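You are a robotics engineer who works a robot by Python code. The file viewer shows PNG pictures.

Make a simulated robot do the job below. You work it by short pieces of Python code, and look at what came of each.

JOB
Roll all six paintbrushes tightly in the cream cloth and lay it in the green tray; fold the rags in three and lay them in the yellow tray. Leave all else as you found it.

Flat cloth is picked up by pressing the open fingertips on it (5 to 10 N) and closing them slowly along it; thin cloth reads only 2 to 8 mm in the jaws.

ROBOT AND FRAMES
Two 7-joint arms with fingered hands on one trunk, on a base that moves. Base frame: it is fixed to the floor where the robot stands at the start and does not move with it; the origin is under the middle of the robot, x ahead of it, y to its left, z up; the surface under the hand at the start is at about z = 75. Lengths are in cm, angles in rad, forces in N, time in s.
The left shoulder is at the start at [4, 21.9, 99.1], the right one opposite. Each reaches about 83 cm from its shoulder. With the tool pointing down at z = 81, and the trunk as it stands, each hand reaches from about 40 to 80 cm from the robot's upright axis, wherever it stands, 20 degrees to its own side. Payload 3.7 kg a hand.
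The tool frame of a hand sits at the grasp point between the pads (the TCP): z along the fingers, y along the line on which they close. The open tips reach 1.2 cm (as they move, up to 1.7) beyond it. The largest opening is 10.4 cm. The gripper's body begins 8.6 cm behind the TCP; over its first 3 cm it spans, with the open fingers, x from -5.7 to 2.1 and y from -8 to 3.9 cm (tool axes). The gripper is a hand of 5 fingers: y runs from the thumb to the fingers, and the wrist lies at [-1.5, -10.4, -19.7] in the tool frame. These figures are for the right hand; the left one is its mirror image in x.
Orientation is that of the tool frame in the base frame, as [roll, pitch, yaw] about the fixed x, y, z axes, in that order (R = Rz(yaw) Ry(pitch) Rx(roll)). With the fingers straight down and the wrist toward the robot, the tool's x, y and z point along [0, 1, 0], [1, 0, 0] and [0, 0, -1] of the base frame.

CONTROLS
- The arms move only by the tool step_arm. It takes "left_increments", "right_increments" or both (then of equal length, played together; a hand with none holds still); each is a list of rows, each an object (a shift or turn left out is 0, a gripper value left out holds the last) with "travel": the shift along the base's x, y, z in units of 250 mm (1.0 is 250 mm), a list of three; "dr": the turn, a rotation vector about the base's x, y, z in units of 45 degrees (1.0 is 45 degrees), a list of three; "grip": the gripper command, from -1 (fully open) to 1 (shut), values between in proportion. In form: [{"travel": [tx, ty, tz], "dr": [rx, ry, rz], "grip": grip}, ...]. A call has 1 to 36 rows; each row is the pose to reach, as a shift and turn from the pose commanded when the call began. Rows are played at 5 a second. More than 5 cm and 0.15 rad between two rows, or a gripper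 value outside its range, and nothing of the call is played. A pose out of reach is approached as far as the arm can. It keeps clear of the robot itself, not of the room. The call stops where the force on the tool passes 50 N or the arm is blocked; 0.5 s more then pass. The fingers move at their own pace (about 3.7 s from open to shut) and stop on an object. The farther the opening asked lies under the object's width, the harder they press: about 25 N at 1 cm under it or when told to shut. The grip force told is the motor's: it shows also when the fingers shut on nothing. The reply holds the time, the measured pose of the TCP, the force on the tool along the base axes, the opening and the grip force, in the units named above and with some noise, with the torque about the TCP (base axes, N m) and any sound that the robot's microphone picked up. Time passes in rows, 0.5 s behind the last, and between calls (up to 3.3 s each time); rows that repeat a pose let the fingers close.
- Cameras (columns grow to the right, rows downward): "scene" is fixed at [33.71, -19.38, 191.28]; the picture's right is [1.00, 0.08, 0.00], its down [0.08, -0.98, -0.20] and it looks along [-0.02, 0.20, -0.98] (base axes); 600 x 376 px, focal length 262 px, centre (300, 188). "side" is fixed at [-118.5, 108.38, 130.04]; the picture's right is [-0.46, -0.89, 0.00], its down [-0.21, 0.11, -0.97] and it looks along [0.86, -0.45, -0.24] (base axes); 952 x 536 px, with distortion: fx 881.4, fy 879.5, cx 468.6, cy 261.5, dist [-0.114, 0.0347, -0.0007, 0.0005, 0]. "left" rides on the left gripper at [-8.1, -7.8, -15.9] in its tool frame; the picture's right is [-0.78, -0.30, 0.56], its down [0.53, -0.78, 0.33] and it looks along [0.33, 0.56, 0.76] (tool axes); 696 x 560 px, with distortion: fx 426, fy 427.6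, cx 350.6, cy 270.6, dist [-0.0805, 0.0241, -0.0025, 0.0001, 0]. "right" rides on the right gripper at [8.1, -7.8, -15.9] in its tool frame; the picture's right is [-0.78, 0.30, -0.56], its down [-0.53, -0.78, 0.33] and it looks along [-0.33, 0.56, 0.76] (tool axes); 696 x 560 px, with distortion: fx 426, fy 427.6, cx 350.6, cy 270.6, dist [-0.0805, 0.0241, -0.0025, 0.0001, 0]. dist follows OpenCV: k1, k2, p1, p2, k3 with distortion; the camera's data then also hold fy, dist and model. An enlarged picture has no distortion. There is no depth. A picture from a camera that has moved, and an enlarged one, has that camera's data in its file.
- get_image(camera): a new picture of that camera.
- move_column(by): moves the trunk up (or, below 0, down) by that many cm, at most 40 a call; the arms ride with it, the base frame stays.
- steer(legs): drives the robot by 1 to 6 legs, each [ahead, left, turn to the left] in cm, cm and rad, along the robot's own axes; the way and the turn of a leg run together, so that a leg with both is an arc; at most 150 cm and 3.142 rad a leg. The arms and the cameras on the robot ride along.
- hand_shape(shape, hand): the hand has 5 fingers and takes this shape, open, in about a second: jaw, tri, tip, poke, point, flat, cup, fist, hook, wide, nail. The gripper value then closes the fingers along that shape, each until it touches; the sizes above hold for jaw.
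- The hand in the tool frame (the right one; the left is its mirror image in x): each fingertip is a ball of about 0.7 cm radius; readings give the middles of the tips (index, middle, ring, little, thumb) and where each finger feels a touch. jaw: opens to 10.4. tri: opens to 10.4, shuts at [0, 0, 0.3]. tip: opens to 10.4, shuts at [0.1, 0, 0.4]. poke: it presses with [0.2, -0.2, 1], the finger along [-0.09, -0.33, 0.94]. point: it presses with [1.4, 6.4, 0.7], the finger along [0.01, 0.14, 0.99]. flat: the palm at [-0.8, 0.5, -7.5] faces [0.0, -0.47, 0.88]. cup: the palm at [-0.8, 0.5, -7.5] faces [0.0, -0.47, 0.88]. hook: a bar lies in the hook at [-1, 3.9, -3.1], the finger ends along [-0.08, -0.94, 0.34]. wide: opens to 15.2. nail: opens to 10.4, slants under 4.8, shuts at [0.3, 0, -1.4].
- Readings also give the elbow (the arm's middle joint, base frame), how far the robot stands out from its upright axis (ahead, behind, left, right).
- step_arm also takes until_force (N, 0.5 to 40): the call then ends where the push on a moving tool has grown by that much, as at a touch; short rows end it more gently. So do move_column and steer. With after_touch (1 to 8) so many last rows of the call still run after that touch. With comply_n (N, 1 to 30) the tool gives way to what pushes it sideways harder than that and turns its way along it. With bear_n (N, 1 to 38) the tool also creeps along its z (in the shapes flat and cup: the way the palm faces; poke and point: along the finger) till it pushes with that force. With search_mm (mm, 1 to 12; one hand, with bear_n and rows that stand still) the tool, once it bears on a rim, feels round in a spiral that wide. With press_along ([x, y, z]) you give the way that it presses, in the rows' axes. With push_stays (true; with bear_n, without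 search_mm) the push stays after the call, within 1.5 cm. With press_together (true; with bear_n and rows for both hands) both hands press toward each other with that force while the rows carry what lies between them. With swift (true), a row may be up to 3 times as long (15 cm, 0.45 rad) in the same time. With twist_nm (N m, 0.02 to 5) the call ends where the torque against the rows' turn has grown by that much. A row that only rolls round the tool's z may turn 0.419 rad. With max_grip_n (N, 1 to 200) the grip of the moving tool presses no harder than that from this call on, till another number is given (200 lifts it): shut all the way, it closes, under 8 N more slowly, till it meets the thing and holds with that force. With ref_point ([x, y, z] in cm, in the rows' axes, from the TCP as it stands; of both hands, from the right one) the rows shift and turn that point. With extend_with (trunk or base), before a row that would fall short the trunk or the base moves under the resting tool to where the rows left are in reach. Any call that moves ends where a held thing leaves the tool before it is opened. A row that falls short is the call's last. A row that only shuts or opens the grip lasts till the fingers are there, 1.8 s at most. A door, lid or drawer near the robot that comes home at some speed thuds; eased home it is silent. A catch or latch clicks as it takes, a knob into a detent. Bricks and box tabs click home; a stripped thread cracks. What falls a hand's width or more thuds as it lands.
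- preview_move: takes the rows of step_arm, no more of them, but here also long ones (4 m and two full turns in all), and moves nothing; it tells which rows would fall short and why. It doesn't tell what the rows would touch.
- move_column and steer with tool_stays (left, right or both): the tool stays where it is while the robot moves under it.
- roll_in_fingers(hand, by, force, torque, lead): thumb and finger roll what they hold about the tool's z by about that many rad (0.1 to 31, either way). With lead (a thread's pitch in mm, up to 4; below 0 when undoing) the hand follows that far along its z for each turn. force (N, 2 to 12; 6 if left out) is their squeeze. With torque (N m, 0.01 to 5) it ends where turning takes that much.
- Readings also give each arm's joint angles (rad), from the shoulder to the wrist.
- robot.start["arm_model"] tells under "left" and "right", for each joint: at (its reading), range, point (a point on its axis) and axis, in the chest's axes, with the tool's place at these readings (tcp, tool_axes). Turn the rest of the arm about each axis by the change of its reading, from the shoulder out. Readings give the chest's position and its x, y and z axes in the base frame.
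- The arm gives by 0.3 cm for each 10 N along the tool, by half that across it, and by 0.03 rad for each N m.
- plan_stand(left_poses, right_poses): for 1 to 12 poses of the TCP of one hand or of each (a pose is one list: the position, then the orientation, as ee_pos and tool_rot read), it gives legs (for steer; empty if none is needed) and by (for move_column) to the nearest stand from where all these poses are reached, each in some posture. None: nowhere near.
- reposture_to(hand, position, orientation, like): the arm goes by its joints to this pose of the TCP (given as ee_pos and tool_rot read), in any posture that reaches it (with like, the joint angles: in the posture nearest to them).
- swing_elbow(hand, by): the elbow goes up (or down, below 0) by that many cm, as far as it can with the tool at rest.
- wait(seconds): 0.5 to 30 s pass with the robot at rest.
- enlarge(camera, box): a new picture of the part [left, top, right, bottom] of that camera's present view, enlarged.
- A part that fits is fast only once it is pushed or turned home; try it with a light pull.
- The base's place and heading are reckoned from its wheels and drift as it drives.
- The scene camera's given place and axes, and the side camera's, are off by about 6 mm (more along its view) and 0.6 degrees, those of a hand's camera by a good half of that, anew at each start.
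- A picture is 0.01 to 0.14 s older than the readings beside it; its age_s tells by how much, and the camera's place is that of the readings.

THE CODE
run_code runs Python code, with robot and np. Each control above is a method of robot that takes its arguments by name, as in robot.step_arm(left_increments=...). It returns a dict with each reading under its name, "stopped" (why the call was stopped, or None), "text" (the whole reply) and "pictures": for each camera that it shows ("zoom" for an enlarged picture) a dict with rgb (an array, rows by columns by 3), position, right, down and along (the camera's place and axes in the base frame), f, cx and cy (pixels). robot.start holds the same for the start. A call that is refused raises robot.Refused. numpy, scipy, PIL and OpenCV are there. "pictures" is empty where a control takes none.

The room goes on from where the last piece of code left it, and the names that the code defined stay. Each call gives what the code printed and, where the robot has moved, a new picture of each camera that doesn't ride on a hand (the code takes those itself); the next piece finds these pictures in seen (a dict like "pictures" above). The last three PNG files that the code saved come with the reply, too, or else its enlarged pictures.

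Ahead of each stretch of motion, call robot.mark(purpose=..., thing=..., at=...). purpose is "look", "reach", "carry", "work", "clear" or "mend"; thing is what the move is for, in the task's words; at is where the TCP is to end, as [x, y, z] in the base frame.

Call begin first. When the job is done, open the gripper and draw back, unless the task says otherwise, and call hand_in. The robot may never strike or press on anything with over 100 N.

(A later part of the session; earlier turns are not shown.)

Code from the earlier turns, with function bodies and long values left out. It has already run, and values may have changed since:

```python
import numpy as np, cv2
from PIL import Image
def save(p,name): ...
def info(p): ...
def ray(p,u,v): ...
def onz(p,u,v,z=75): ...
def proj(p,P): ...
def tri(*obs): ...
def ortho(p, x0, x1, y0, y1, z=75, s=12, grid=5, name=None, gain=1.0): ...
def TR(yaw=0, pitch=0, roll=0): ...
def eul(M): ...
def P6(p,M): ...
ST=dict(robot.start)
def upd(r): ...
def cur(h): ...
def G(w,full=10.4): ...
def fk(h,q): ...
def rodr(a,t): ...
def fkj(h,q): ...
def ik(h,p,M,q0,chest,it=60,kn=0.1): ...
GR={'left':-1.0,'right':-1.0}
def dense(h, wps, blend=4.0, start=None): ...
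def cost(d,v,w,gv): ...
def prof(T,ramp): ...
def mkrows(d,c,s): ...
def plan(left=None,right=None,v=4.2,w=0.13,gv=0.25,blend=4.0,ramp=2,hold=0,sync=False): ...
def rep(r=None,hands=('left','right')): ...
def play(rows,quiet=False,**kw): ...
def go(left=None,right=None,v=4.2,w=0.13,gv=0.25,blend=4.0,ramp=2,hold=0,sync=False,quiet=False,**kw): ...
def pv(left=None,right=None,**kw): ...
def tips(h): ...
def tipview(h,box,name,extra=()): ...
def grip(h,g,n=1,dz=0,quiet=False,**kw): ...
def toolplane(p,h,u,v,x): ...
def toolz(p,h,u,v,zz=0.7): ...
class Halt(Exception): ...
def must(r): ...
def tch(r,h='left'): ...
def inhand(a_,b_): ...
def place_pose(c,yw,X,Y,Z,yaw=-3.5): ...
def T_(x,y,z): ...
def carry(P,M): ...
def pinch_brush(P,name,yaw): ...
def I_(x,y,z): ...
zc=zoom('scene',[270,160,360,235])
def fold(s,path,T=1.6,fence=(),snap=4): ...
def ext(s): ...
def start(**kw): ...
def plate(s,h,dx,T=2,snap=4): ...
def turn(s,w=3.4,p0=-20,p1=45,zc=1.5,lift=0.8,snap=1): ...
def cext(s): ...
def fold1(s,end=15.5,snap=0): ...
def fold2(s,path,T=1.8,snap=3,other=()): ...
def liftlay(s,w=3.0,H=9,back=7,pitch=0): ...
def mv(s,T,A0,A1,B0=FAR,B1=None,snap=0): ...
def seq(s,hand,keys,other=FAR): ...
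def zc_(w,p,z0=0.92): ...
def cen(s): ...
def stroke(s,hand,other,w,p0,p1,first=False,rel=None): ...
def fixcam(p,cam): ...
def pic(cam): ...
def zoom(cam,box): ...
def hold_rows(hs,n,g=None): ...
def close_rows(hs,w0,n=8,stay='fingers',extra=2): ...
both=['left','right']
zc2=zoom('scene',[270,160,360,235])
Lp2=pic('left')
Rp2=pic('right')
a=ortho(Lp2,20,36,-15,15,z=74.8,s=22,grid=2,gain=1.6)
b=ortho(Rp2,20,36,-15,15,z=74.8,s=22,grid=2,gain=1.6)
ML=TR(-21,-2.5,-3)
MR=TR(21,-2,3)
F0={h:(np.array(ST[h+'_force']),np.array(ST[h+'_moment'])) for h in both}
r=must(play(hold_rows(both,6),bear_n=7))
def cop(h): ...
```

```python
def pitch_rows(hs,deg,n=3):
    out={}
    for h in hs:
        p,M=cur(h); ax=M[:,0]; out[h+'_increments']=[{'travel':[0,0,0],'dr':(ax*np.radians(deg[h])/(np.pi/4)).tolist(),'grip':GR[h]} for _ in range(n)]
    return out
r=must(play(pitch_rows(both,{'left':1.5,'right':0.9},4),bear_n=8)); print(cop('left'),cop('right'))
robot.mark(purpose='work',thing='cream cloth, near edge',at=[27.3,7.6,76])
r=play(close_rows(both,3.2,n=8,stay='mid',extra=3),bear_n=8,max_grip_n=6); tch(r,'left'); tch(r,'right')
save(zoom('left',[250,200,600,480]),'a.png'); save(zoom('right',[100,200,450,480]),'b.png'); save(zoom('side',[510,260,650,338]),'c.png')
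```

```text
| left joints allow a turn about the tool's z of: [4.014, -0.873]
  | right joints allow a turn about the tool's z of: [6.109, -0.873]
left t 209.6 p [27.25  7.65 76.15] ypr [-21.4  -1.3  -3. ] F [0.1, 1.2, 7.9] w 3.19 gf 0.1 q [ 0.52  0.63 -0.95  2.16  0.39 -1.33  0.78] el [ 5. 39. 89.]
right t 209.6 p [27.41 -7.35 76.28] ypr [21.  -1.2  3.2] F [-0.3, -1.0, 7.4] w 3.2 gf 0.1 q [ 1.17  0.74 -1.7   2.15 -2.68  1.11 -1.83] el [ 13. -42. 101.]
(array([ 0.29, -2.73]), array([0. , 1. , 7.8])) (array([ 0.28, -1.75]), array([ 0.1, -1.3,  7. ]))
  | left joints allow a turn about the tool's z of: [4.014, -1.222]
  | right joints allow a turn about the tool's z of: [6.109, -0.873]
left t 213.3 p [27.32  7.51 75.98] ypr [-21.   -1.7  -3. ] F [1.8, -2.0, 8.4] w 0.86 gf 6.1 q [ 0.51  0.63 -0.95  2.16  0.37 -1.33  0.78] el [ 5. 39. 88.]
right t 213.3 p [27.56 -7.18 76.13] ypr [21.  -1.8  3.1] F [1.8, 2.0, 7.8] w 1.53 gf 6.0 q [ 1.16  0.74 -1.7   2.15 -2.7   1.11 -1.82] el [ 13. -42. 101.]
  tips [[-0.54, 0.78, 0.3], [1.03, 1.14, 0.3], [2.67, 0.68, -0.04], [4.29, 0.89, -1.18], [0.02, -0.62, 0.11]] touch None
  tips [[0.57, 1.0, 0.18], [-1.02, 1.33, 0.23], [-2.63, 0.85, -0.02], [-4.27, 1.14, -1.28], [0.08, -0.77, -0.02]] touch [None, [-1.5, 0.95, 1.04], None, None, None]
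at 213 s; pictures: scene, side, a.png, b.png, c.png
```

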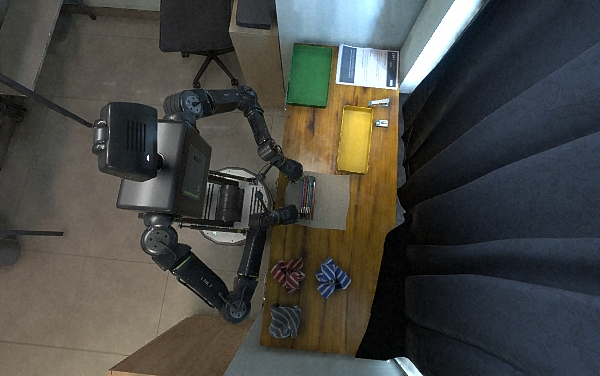

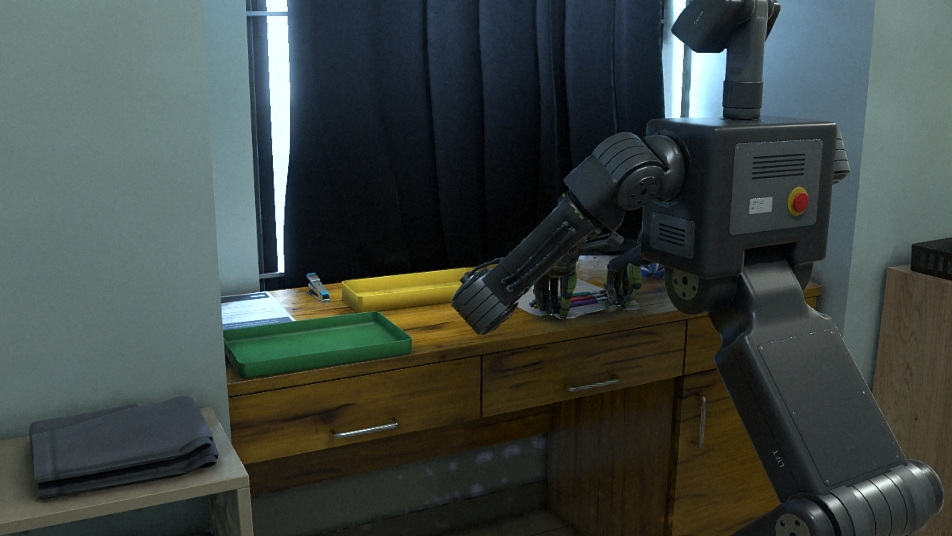

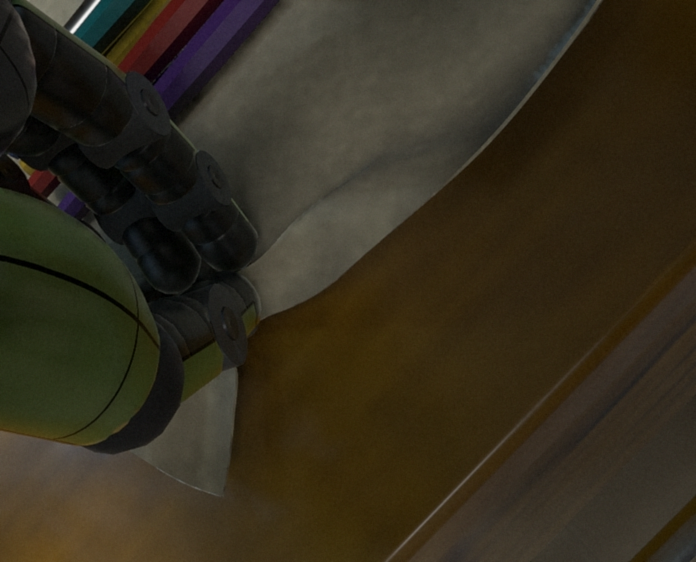

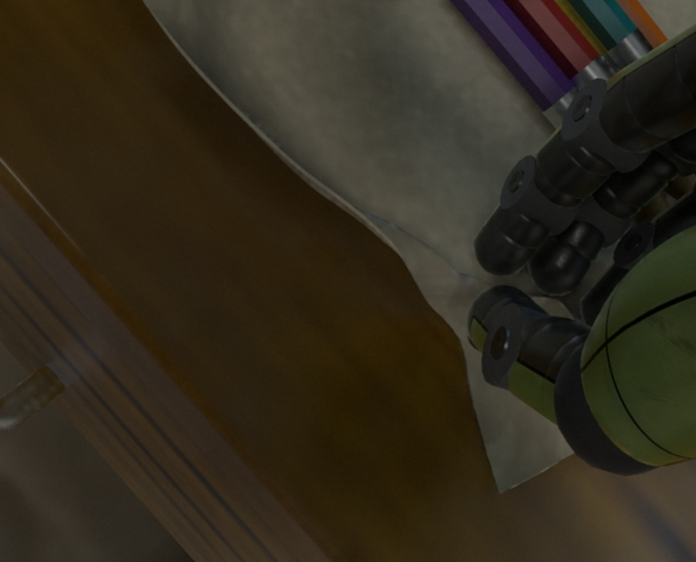

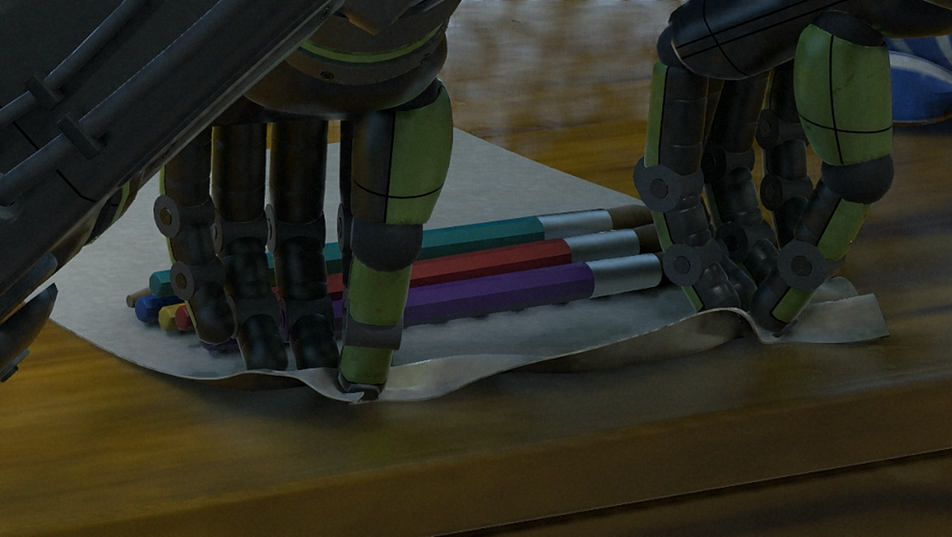

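```python
r=play(hold_rows(both,4,1.0),bear_n=3,max_grip_n=15); tch(r,'left'); tch(r,'right')
robot.mark(purpose='work',thing='cream cloth, fold over the brushes',at=[38,7.6,80])
pl,_=cur('left'); pr,_=cur('right')
r=go(left=[(pl+[0.8,0,3],None,None)],right=[(pr+[0.8,0,3],None,None)],v=1,ramp=1); tch(r,'left'); tch(r,'right')
save(zoom('left',[250,150,696,520]),'a.png'); save(zoom('right',[0,150,450,520]),'b.png'); save(zoom('side',[510,255,660,339]),'c.png')
```

```text
| left joints allow a turn about the tool's z of: [4.014, -0.873]
  | right joints allow a turn about the tool's z of: [6.109, -0.873]
left t 214.7 p [27.24  7.54 76.01] ypr [-21.   -1.4  -3.1] F [0.2, -1.8, 4.3] w 0.23 gf 15.1 q [ 0.51  0.63 -0.95  2.16  0.38 -1.34  0.78] el [ 5. 39. 88.]
right t 214.7 p [27.39 -7.3  76.16] ypr [21.  -1.4  3.3] F [0.6, 1.4, 4.3] w 0.65 gf 14.6 q [ 1.16  0.74 -1.7   2.15 -2.69  1.11 -1.82] el [ 13. -42. 101.]
  tips [[-0.69, 0.55, 0.41], [1.14, 0.66, 0.3], [2.68, 0.35, -0.06], [4.25, 0.55, -1.16], [-0.02, 0.11, -0.14]] touch None
  tips [[0.6, 0.66, 0.24], [-1.01, 0.83, 0.21], [-2.64, 0.63, 0.02], [-4.31, 0.83, -1.22], [-0.11, -0.01, -0.1]] touch None
STOPPED: stopped in row 4 (right hand): the held thing left the tool; the commanded pose is now the measured one
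  | left joints allow a turn about the tool's z of: [3.84, -0.698]
  | right joints allow a turn about the tool's z of: [5.411, -0.698]
  | stopped in row 4 (right hand): the held thing left the tool; the commanded pose is now the measured one
left t 215.8 p [27.84  7.59 78.13] ypr [-20.9  -1.1  -3. ] F [0.0, 0.0, 0.1] w 0.07 gf 14.9 q [ 0.56  0.62 -0.92  2.18  0.44 -1.4   0.78] el [ 6. 39. 89.]
right t 215.8 p [27.97 -7.41 78.26] ypr [20.8 -1.2  3.2] F [-0.2, 0.3, 0.4] w 0.0 gf 4.3 q [ 1.21  0.75 -1.67  2.17 -2.62  1.14 -1.85] el [ 14. -42. 102.]
  tips [[-0.57, 0.59, 0.4], [1.02, 0.55, 0.3], [2.64, 0.04, 0.02], [4.29, 0.41, -1.21], [0.07, 0.13, -0.17]] touch None
  tips [[0.6, 0.66, 0.49], [-1.13, 0.66, 0.38], [-2.73, 0.25, -0.06], [-4.24, 0.25, -1.22], [-0.17, -0.3, 0.29]] touch None
at 216 s; pictures: scene, side, a.png, b.png, c.png
```

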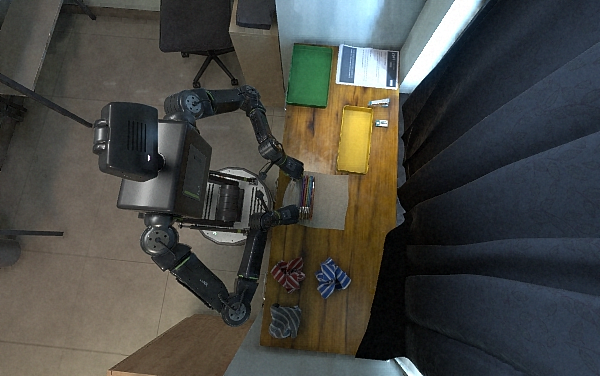

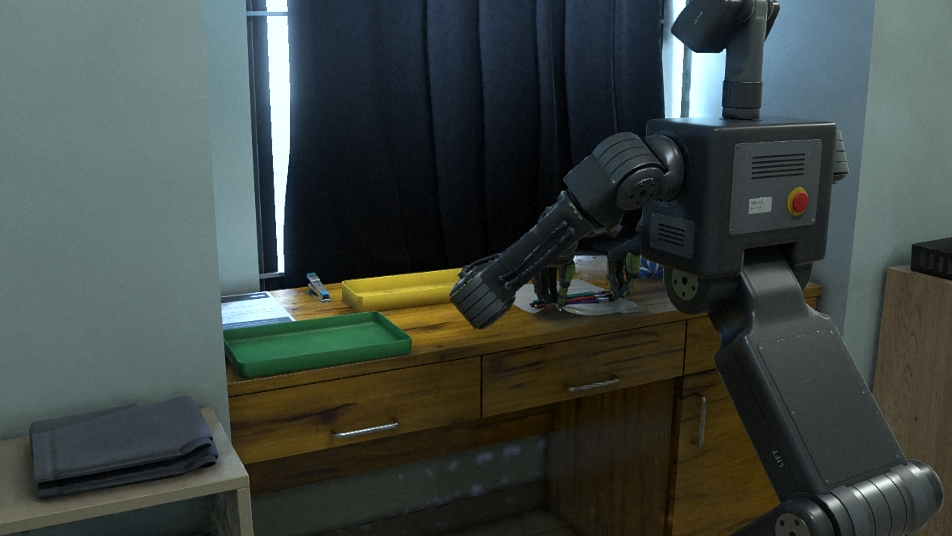

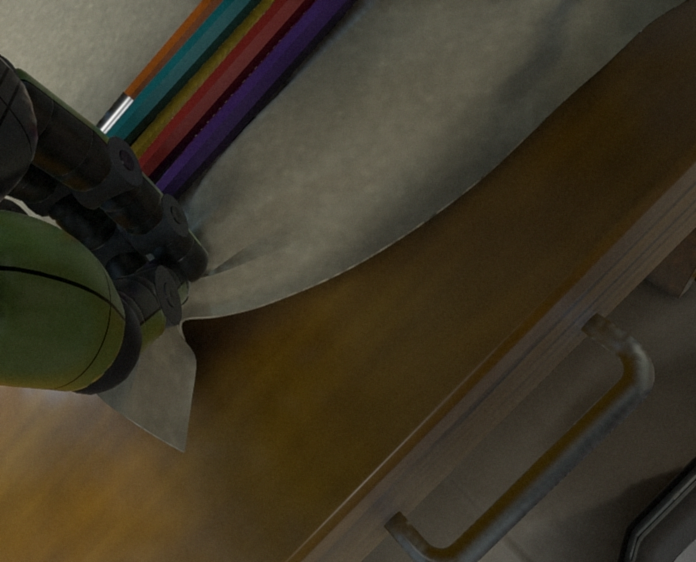

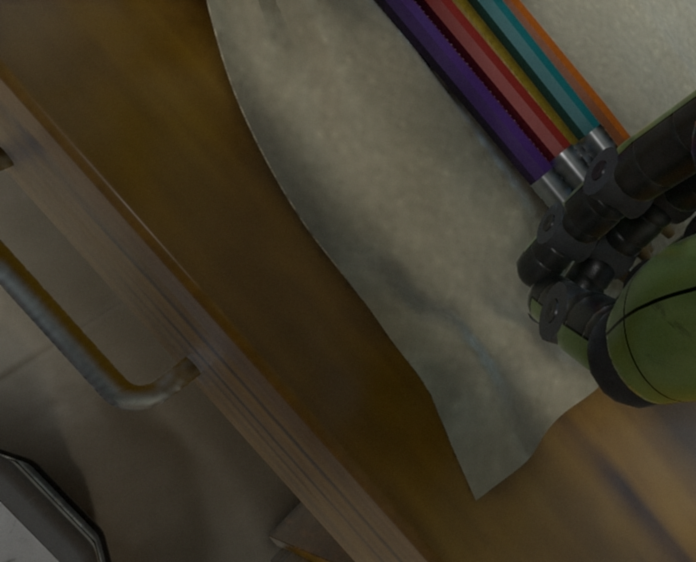

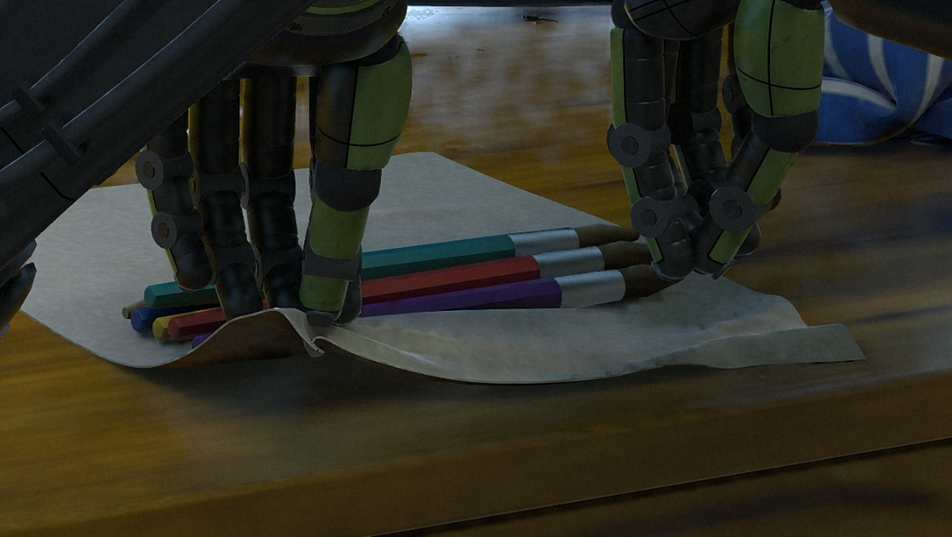

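```python
Lp2=pic('left'); Rp2=pic('right')
a=ortho(Lp2,20,36,-15,15,z=75.0,s=22,grid=2,gain=1.7); b=ortho(Rp2,20,36,-15,15,z=75.0,s=22,grid=2,gain=1.7); Image.fromarray(np.hstack([a,b])).save('a.png')
zc2=zoom('scene',[270,160,360,235]); ortho(zc2,18,58,-16,16,z=74.8,s=16,grid=2,gain=1.3,name='b.png')
```

```text
at 216 s; pictures: a.png, b.png
```

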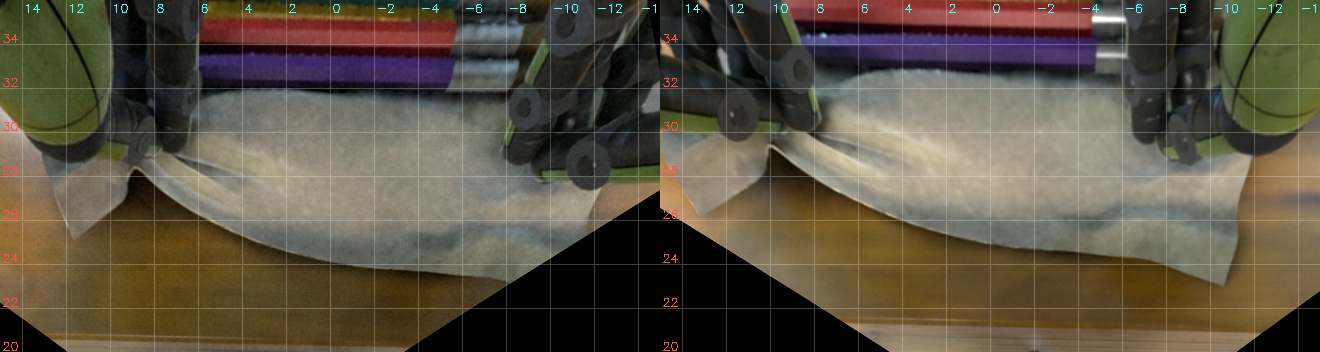

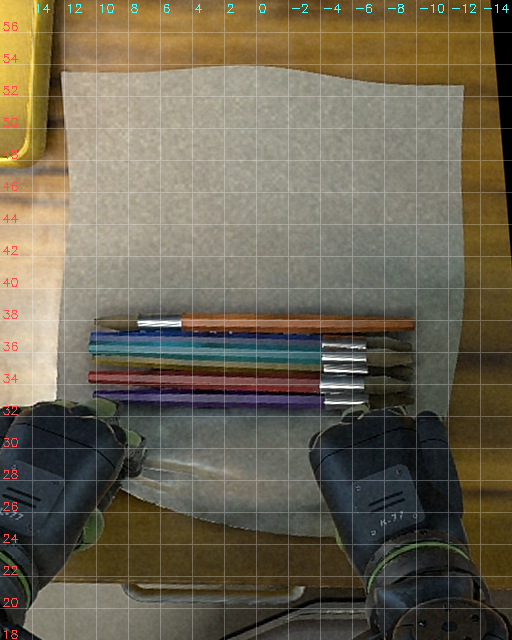

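```python
robot.mark(purpose='mend',thing='cream cloth, near edge',at=[27.3,-7.2,76.2])
MR=TR(21,-1.5,3)
must(go(right=[([27.25,-7.1,78],MR,G(4.6))],v=1,gv=2,ramp=0,hold=1,quiet=True,max_grip_n=8))
F0['right']=(np.array(ST['right_force']),np.array(ST['right_moment']))
must(go(right=[([27.25,-7.1,76.4],None,None)],v=1,ramp=1,quiet=True))
r=must(play(hold_rows(['right'],5),bear_n=8)); tch(r,'right'); print(cop('right'),tips('right'))
```

```text
| right joints allow a turn about the tool's z of: [5.934, -0.873]
right t 218.9 p [27.26 -7.13 76.35] ypr [20.9 -1.3  3.1] F [-0.7, -1.1, 6.7] w 4.55 gf 0.0 q [ 1.16  0.74 -1.69  2.16 -2.69  1.13 -1.82] el [ 13. -42. 101.]
  tips [[0.65, 3.02, 0.42], [-1.01, 2.98, 0.39], [-2.81, 3.02, 0.05], [-4.23, 3.2, -1.25], [-0.04, -3.06, 0.28]] touch None
(array([-0.19, -3.45]), array([-0.4, -1.1,  6.2])) [[ 29.85  -5.42  76.04]
 [ 30.41  -6.99  75.98]
 [ 31.09  -8.67  76.22]
 [ 31.76 -10.01  77.44]
 [ 24.42  -8.24  76.  ]]
at 219 s; pictures: scene, side
```

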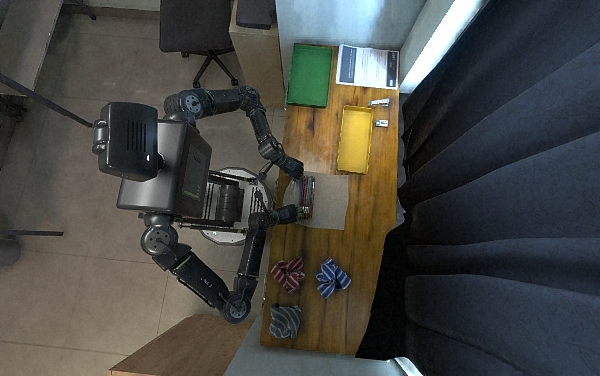

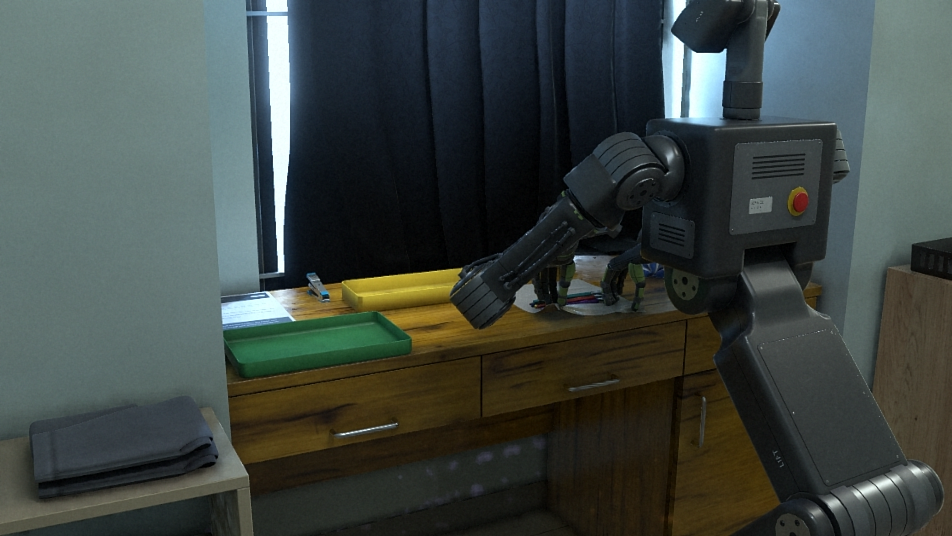

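```python
def close_rows(hs,w0,n=8,k=0.0,extra=2,dp=0):
    out={}
    for h in hs:
        p,M=cur(h); d=M[:,1].copy(); d[2]=0; d/=np.linalg.norm(d); rs=[]
        for i in list(range(1,n+1))+[n]*extra:
            w=w0*(1-i/n); rs.append({'travel':(d*k*(w0-w)/25).tolist(),'dr':(M[:,0]*np.radians(dp)/(np.pi/4)).tolist(),'grip':G(w)})
        out[h+'_increments']=rs
    return out
r=play(close_rows(['right'],4.6,n=12,k=0.33,extra=2,dp=0.6),bear_n=7,max_grip_n=8); tch(r,'right')
save(zoom('right',[100,200,450,480]),'b.png'); save(zoom('side',[510,255,660,339]),'c.png')
```

```text
| right joints allow a turn about the tool's z of: [5.934, -0.698]
right t 222.2 p [28.81 -6.53 76.09] ypr [21.  -1.4  3.2] F [0.8, -0.6, 7.6] w 1.22 gf 7.7 q [ 1.17  0.71 -1.68  2.1  -2.66  1.1  -1.84] el [ 14. -41. 101.]
  tips [[0.62, 0.82, 0.19], [-0.99, 0.98, 0.15], [-2.82, 0.87, -0.01], [-4.33, 1.0, -1.13], [0.03, -0.63, 0.02]] touch None
at 222 s; pictures: scene, side, b.png, c.png
```

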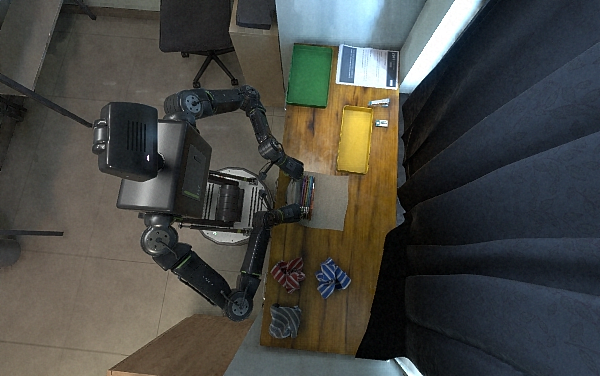

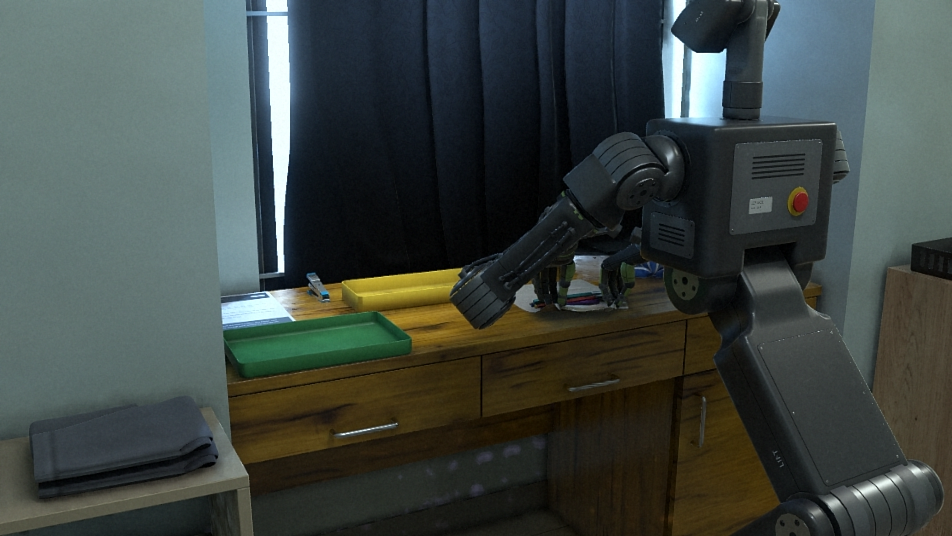

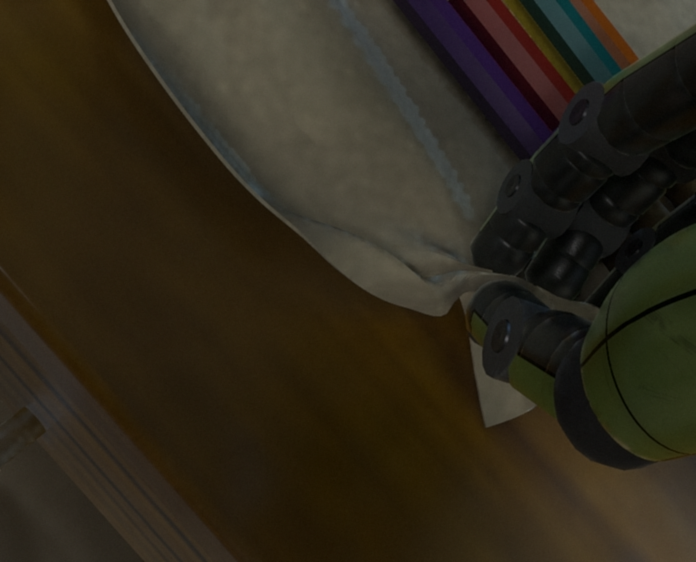

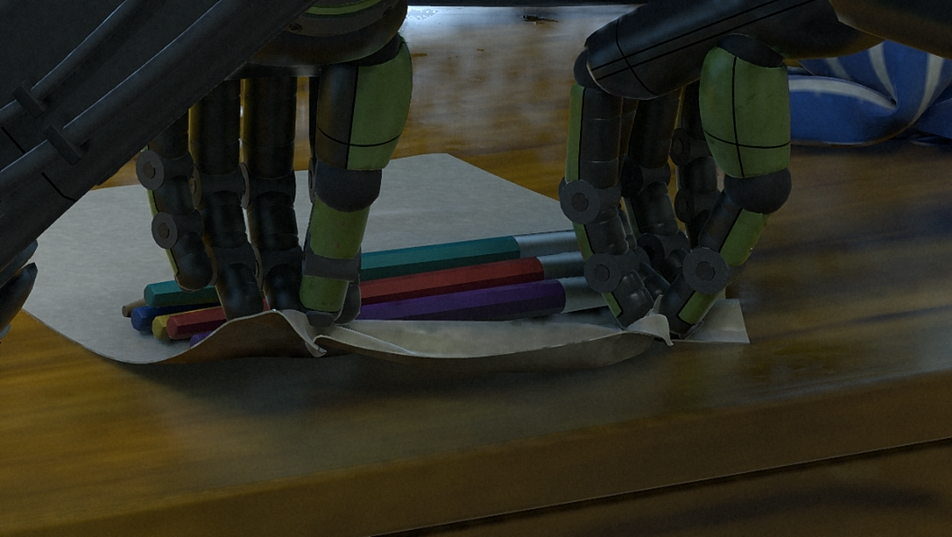

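```python
r=play(hold_rows(['right'],3,1.0),bear_n=3,max_grip_n=15); tch(r,'right')
robot.mark(purpose='work',thing='cream cloth, fold over the brushes',at=[37,7.8,80])
r=go(left=[([29,7.8,80],None,None),([32,7.9,81.2],None,None)],right=[([29.6,-7.0,79],None,None),([32.5,-7.6,80.7],None,None)],v=1.1,ramp=1,sync=True); tch(r,'left'); tch(r,'right')
save(zoom('left',[200,50,696,520]),'a.png'); save(zoom('right',[0,50,500,520]),'b.png'); save(zoom('side',[495,245,655,335]),'c.png')
```

```text
| right joints allow a turn about the tool's z of: [5.934, -0.698]
right t 223.3 p [28.69 -6.56 76.16] ypr [20.9 -1.1  3.2] F [-0.1, -0.1, 3.0] w 0.76 gf 14.8 q [ 1.17  0.71 -1.68  2.1  -2.65  1.1  -1.84] el [ 14. -41. 101.]
  tips [[0.66, 0.83, 0.25], [-0.95, 0.71, 0.09], [-2.78, 0.47, -0.01], [-4.32, 0.71, -1.21], [0.03, -0.47, -0.07]] touch None
  | left joints allow a turn about the tool's z of: [3.665, -0.873]
  | right joints allow a turn about the tool's z of: [5.411, -0.698]
left t 225.8 p [31.95  7.84 81.21] ypr [-20.9  -1.1  -3. ] F [-0.1, -0.4, -0.1] w 0.07 gf 15.1 q [ 0.67  0.58 -0.87  2.08  0.55 -1.42  0.71] el [ 9. 38. 91.]
right t 225.8 p [32.37 -7.55 80.52] ypr [20.9 -1.   3.3] F [-0.1, 0.2, 0.1] w 0.23 gf 14.7 q [ 1.29  0.73 -1.63  2.05 -2.46  1.08 -1.96] el [ 15. -42. 104.]
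  tips [[-0.57, 0.59, 0.4], [1.02, 0.55, 0.3], [2.64, 0.04, 0.02], [4.29, 0.41, -1.21], [0.07, 0.13, -0.17]] touch None
  tips [[0.73, 0.81, 0.34], [-1.1, 0.63, 0.29], [-2.73, 0.28, -0.04], [-4.24, 0.48, -1.16], [0.08, -0.44, 0.09]] touch None
at 226 s; pictures: scene, side, a.png, b.png, c.png
```

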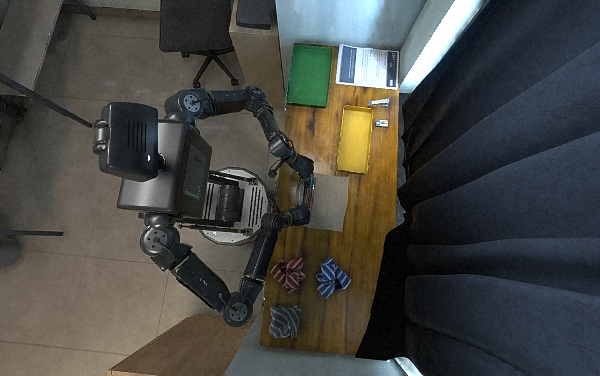

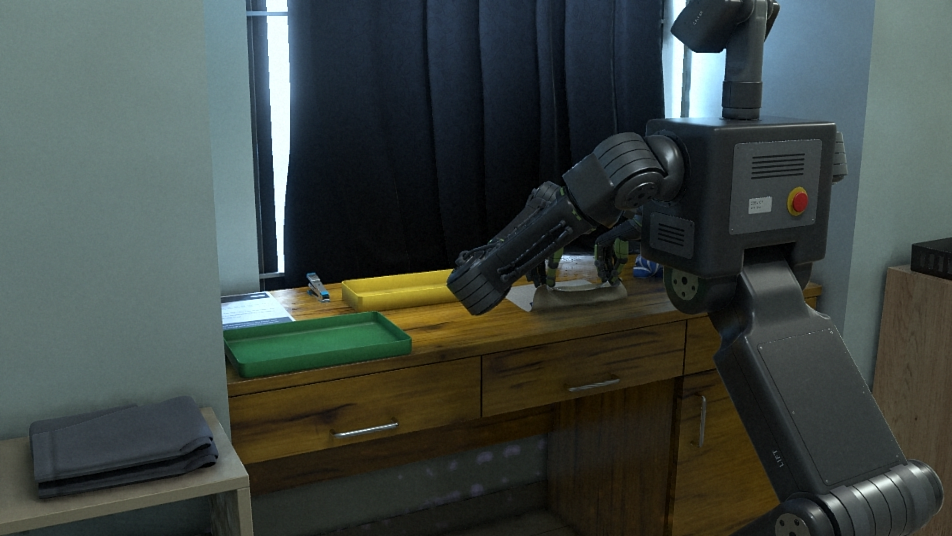

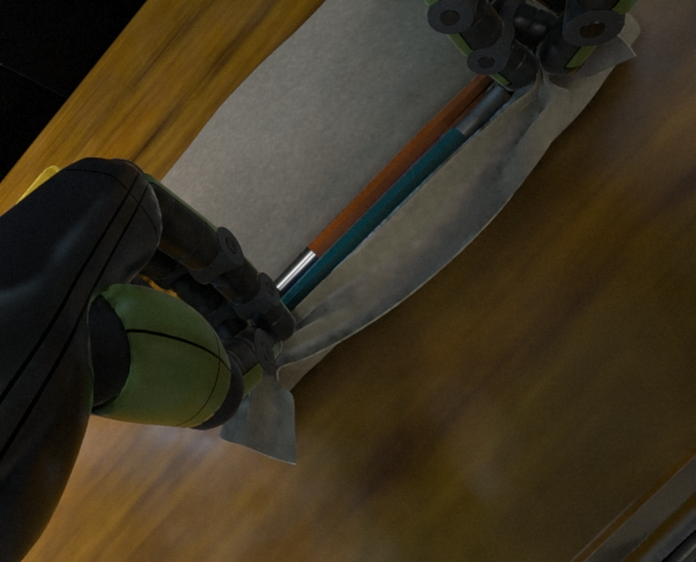

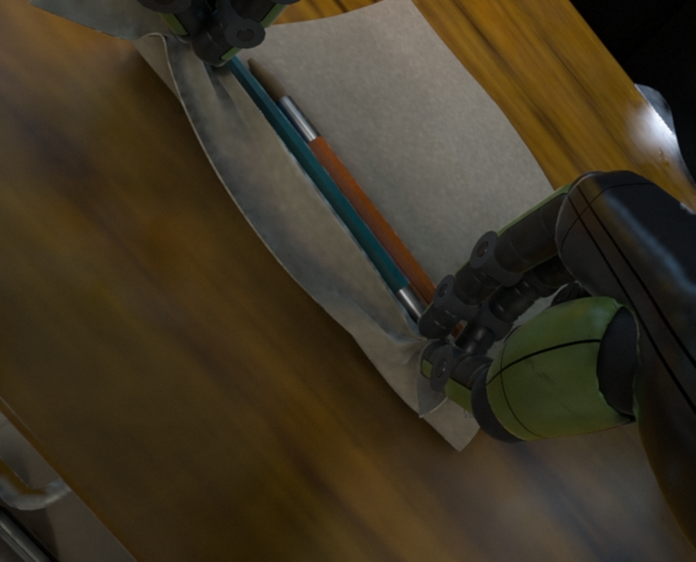

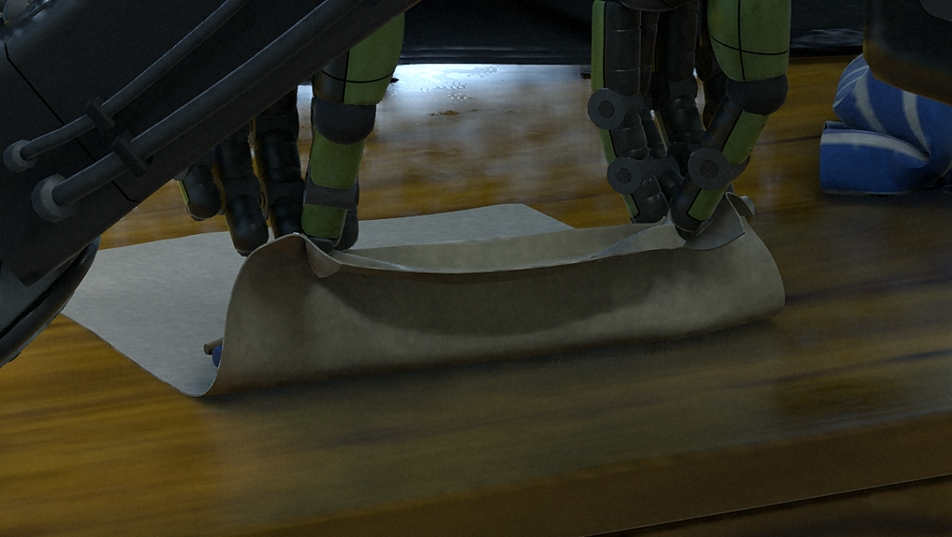

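```python
r=go(left=[([34.5,7.9,80.6],None,None),([36.2,7.9,79.3],None,None)],right=[([35,-7.7,80.2],None,None),([36.4,-7.7,79.3],None,None)],v=1.0,ramp=1,sync=True); tch(r,'left'); tch(r,'right')
save(zoom('left',[200,50,696,520]),'a.png'); save(zoom('right',[0,50,500,520]),'b.png'); save(zoom('side',[495,245,655,335]),'c.png')
```

```text
| left joints allow a turn about the tool's z of: [3.316, -1.047]
  | right joints allow a turn about the tool's z of: [5.585, -0.524]
left t 227.4 p [36.25  7.99 79.28] ypr [-20.9  -1.   -3. ] F [0.1, -0.8, 0.0] w 0.07 gf 15.3 q [ 0.7   0.54 -0.87  1.9   0.56 -1.32  0.62] el [10. 37. 91.]
right t 227.4 p [36.42 -7.72 79.29] ypr [20.9 -0.9  3.3] F [-0.1, 0.7, 0.3] w 0.23 gf 15.0 q [ 1.29  0.68 -1.63  1.88 -2.4   0.99 -2.05] el [ 16. -40. 104.]
  tips [[-0.57, 0.59, 0.4], [1.02, 0.55, 0.3], [2.64, 0.04, 0.02], [4.29, 0.41, -1.21], [0.07, 0.13, -0.17]] touch None
  tips [[0.73, 0.81, 0.34], [-1.1, 0.63, 0.29], [-2.73, 0.28, -0.04], [-4.24, 0.48, -1.16], [0.08, -0.44, 0.09]] touch None
at 228 s; pictures: scene, side, a.png, b.png, c.png
```

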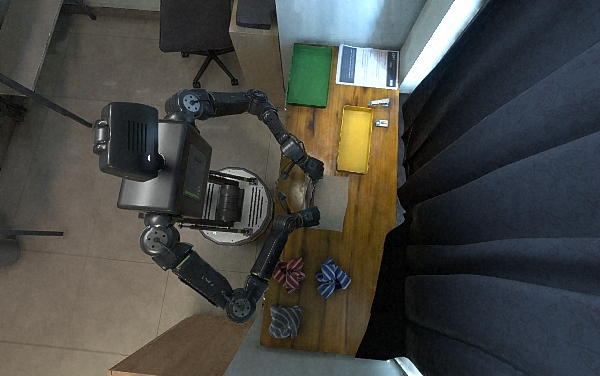

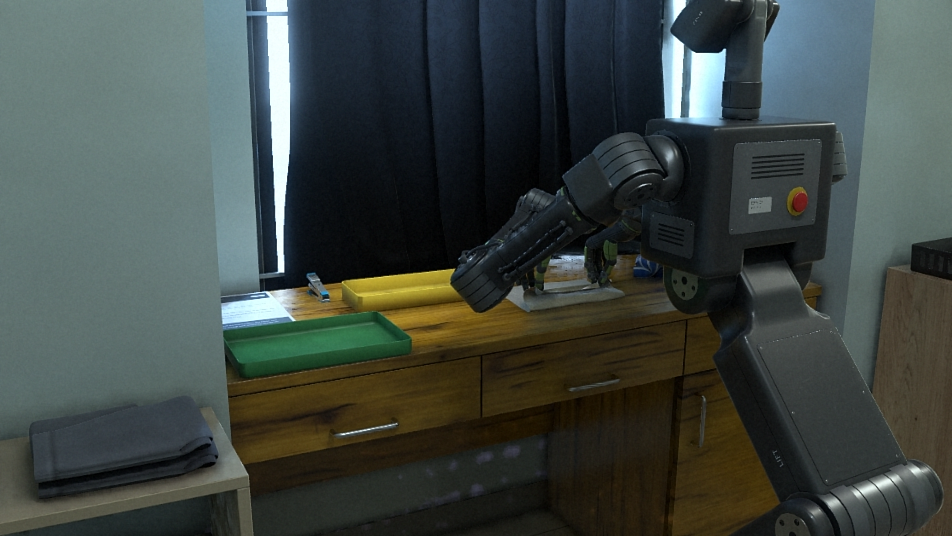

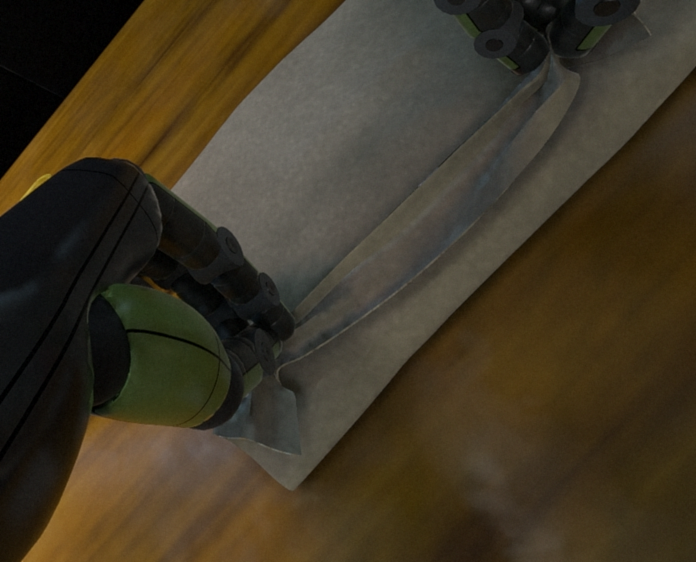

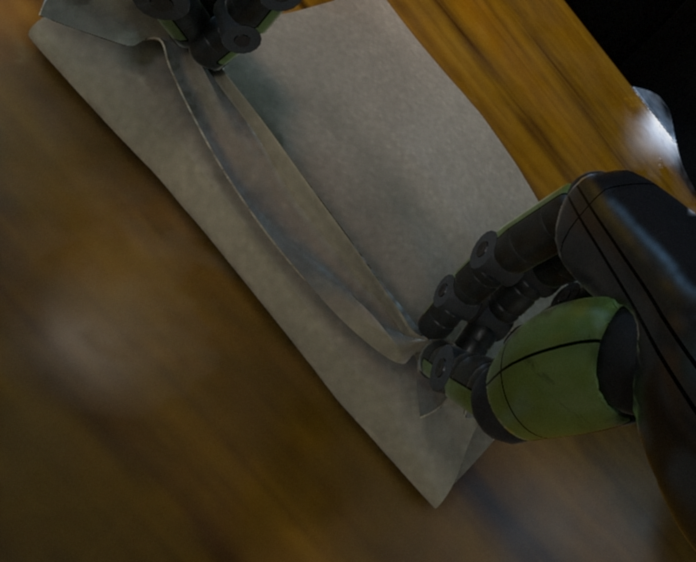

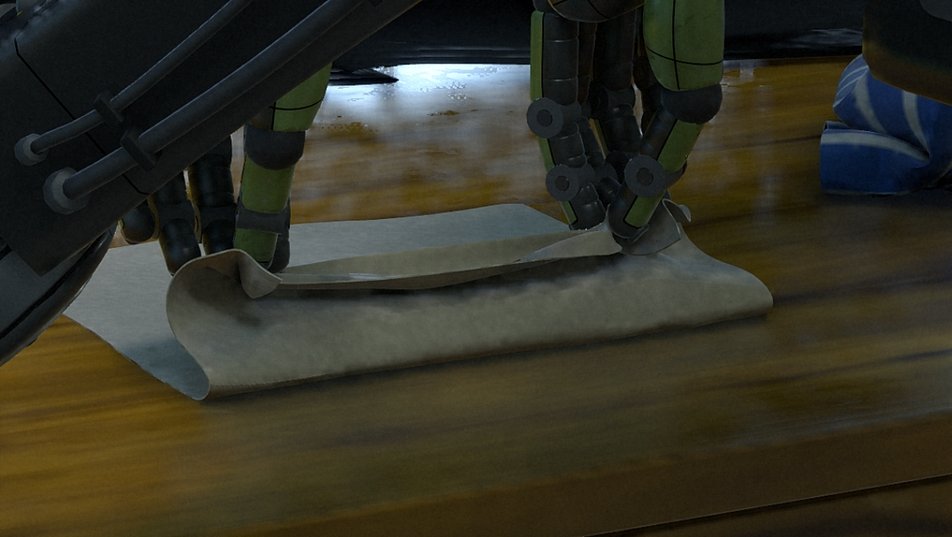

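```python
zc2=zoom('scene',[285,168,355,238]); ortho(zc2,26,56,-16,16,z=76,s=24,grid=2,gain=1.4,name='b.png')
```

```text
at 228 s; pictures: b.png
```

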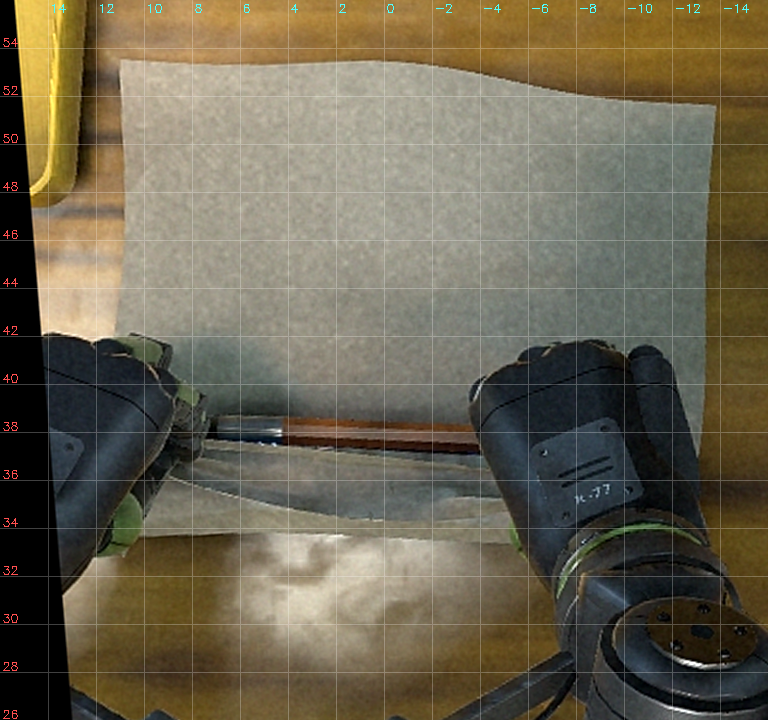

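```python
r=play(hold_rows(both,1,G(2.2)),max_grip_n=15); 
save(zoom('side',[495,245,655,335]),'a.png')
r=go(left=[([37.2,7.9,80.1],None,None),([40.5,7.6,80.0],None,G(3)),([43,7.3,81],None,G(4))],right=[([37.4,-7.7,80.1],None,None),([40.7,-7.6,80.0],None,G(3)),([43.2,-7.6,81],None,G(4))],v=1.2,ramp=1,sync=True,blend=1)
zc2=zoom('scene',[285,168,355,238]); ortho(zc2,26,56,-16,16,z=76,s=24,grid=2,gain=1.4,name='b.png'); save(zoom('side',[495,245,655,335]),'c.png')
```

```text
| left joints allow a turn about the tool's z of: [3.316, -1.047]
  | right joints allow a turn about the tool's z of: [5.585, -0.524]
left t 228.7 p [36.23  7.99 79.31] ypr [-20.9  -1.1  -2.9] F [-0.1, -0.1, 0.4] w 2.25 gf 0.1 q [ 0.7   0.54 -0.87  1.9   0.56 -1.32  0.62] el [10. 37. 91.]
right t 228.7 p [36.47 -7.73 79.3 ] ypr [20.9 -1.   3.3] F [0.0, 0.2, 0.5] w 2.32 gf 0.0 q [ 1.29  0.68 -1.63  1.88 -2.4   0.99 -2.05] el [ 16. -40. 104.]
  | left joints allow a turn about the tool's z of: [1.745, -1.396]
  | right joints allow a turn about the tool's z of: [2.269, -0.349]
left t 230.5 p [43.03  7.22 81.03] ypr [-20.9  -1.2  -2.9] F [0.0, 0.0, 0.1] w 3.92 gf 0.1 q [ 0.84  0.43 -0.86  1.63  0.64 -1.28  0.5 ] el [14. 34. 93.]
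right t 230.5 p [43.15 -7.55 81.01] ypr [20.9 -1.   3.3] F [-0.2, 0.0, 0.3] w 3.98 gf 0.1 q [ 1.36  0.59 -1.61  1.62 -2.23  0.91 -2.25] el [ 18. -38. 105.]
at 230 s; pictures: scene, side, a.png, b.png, c.png
```

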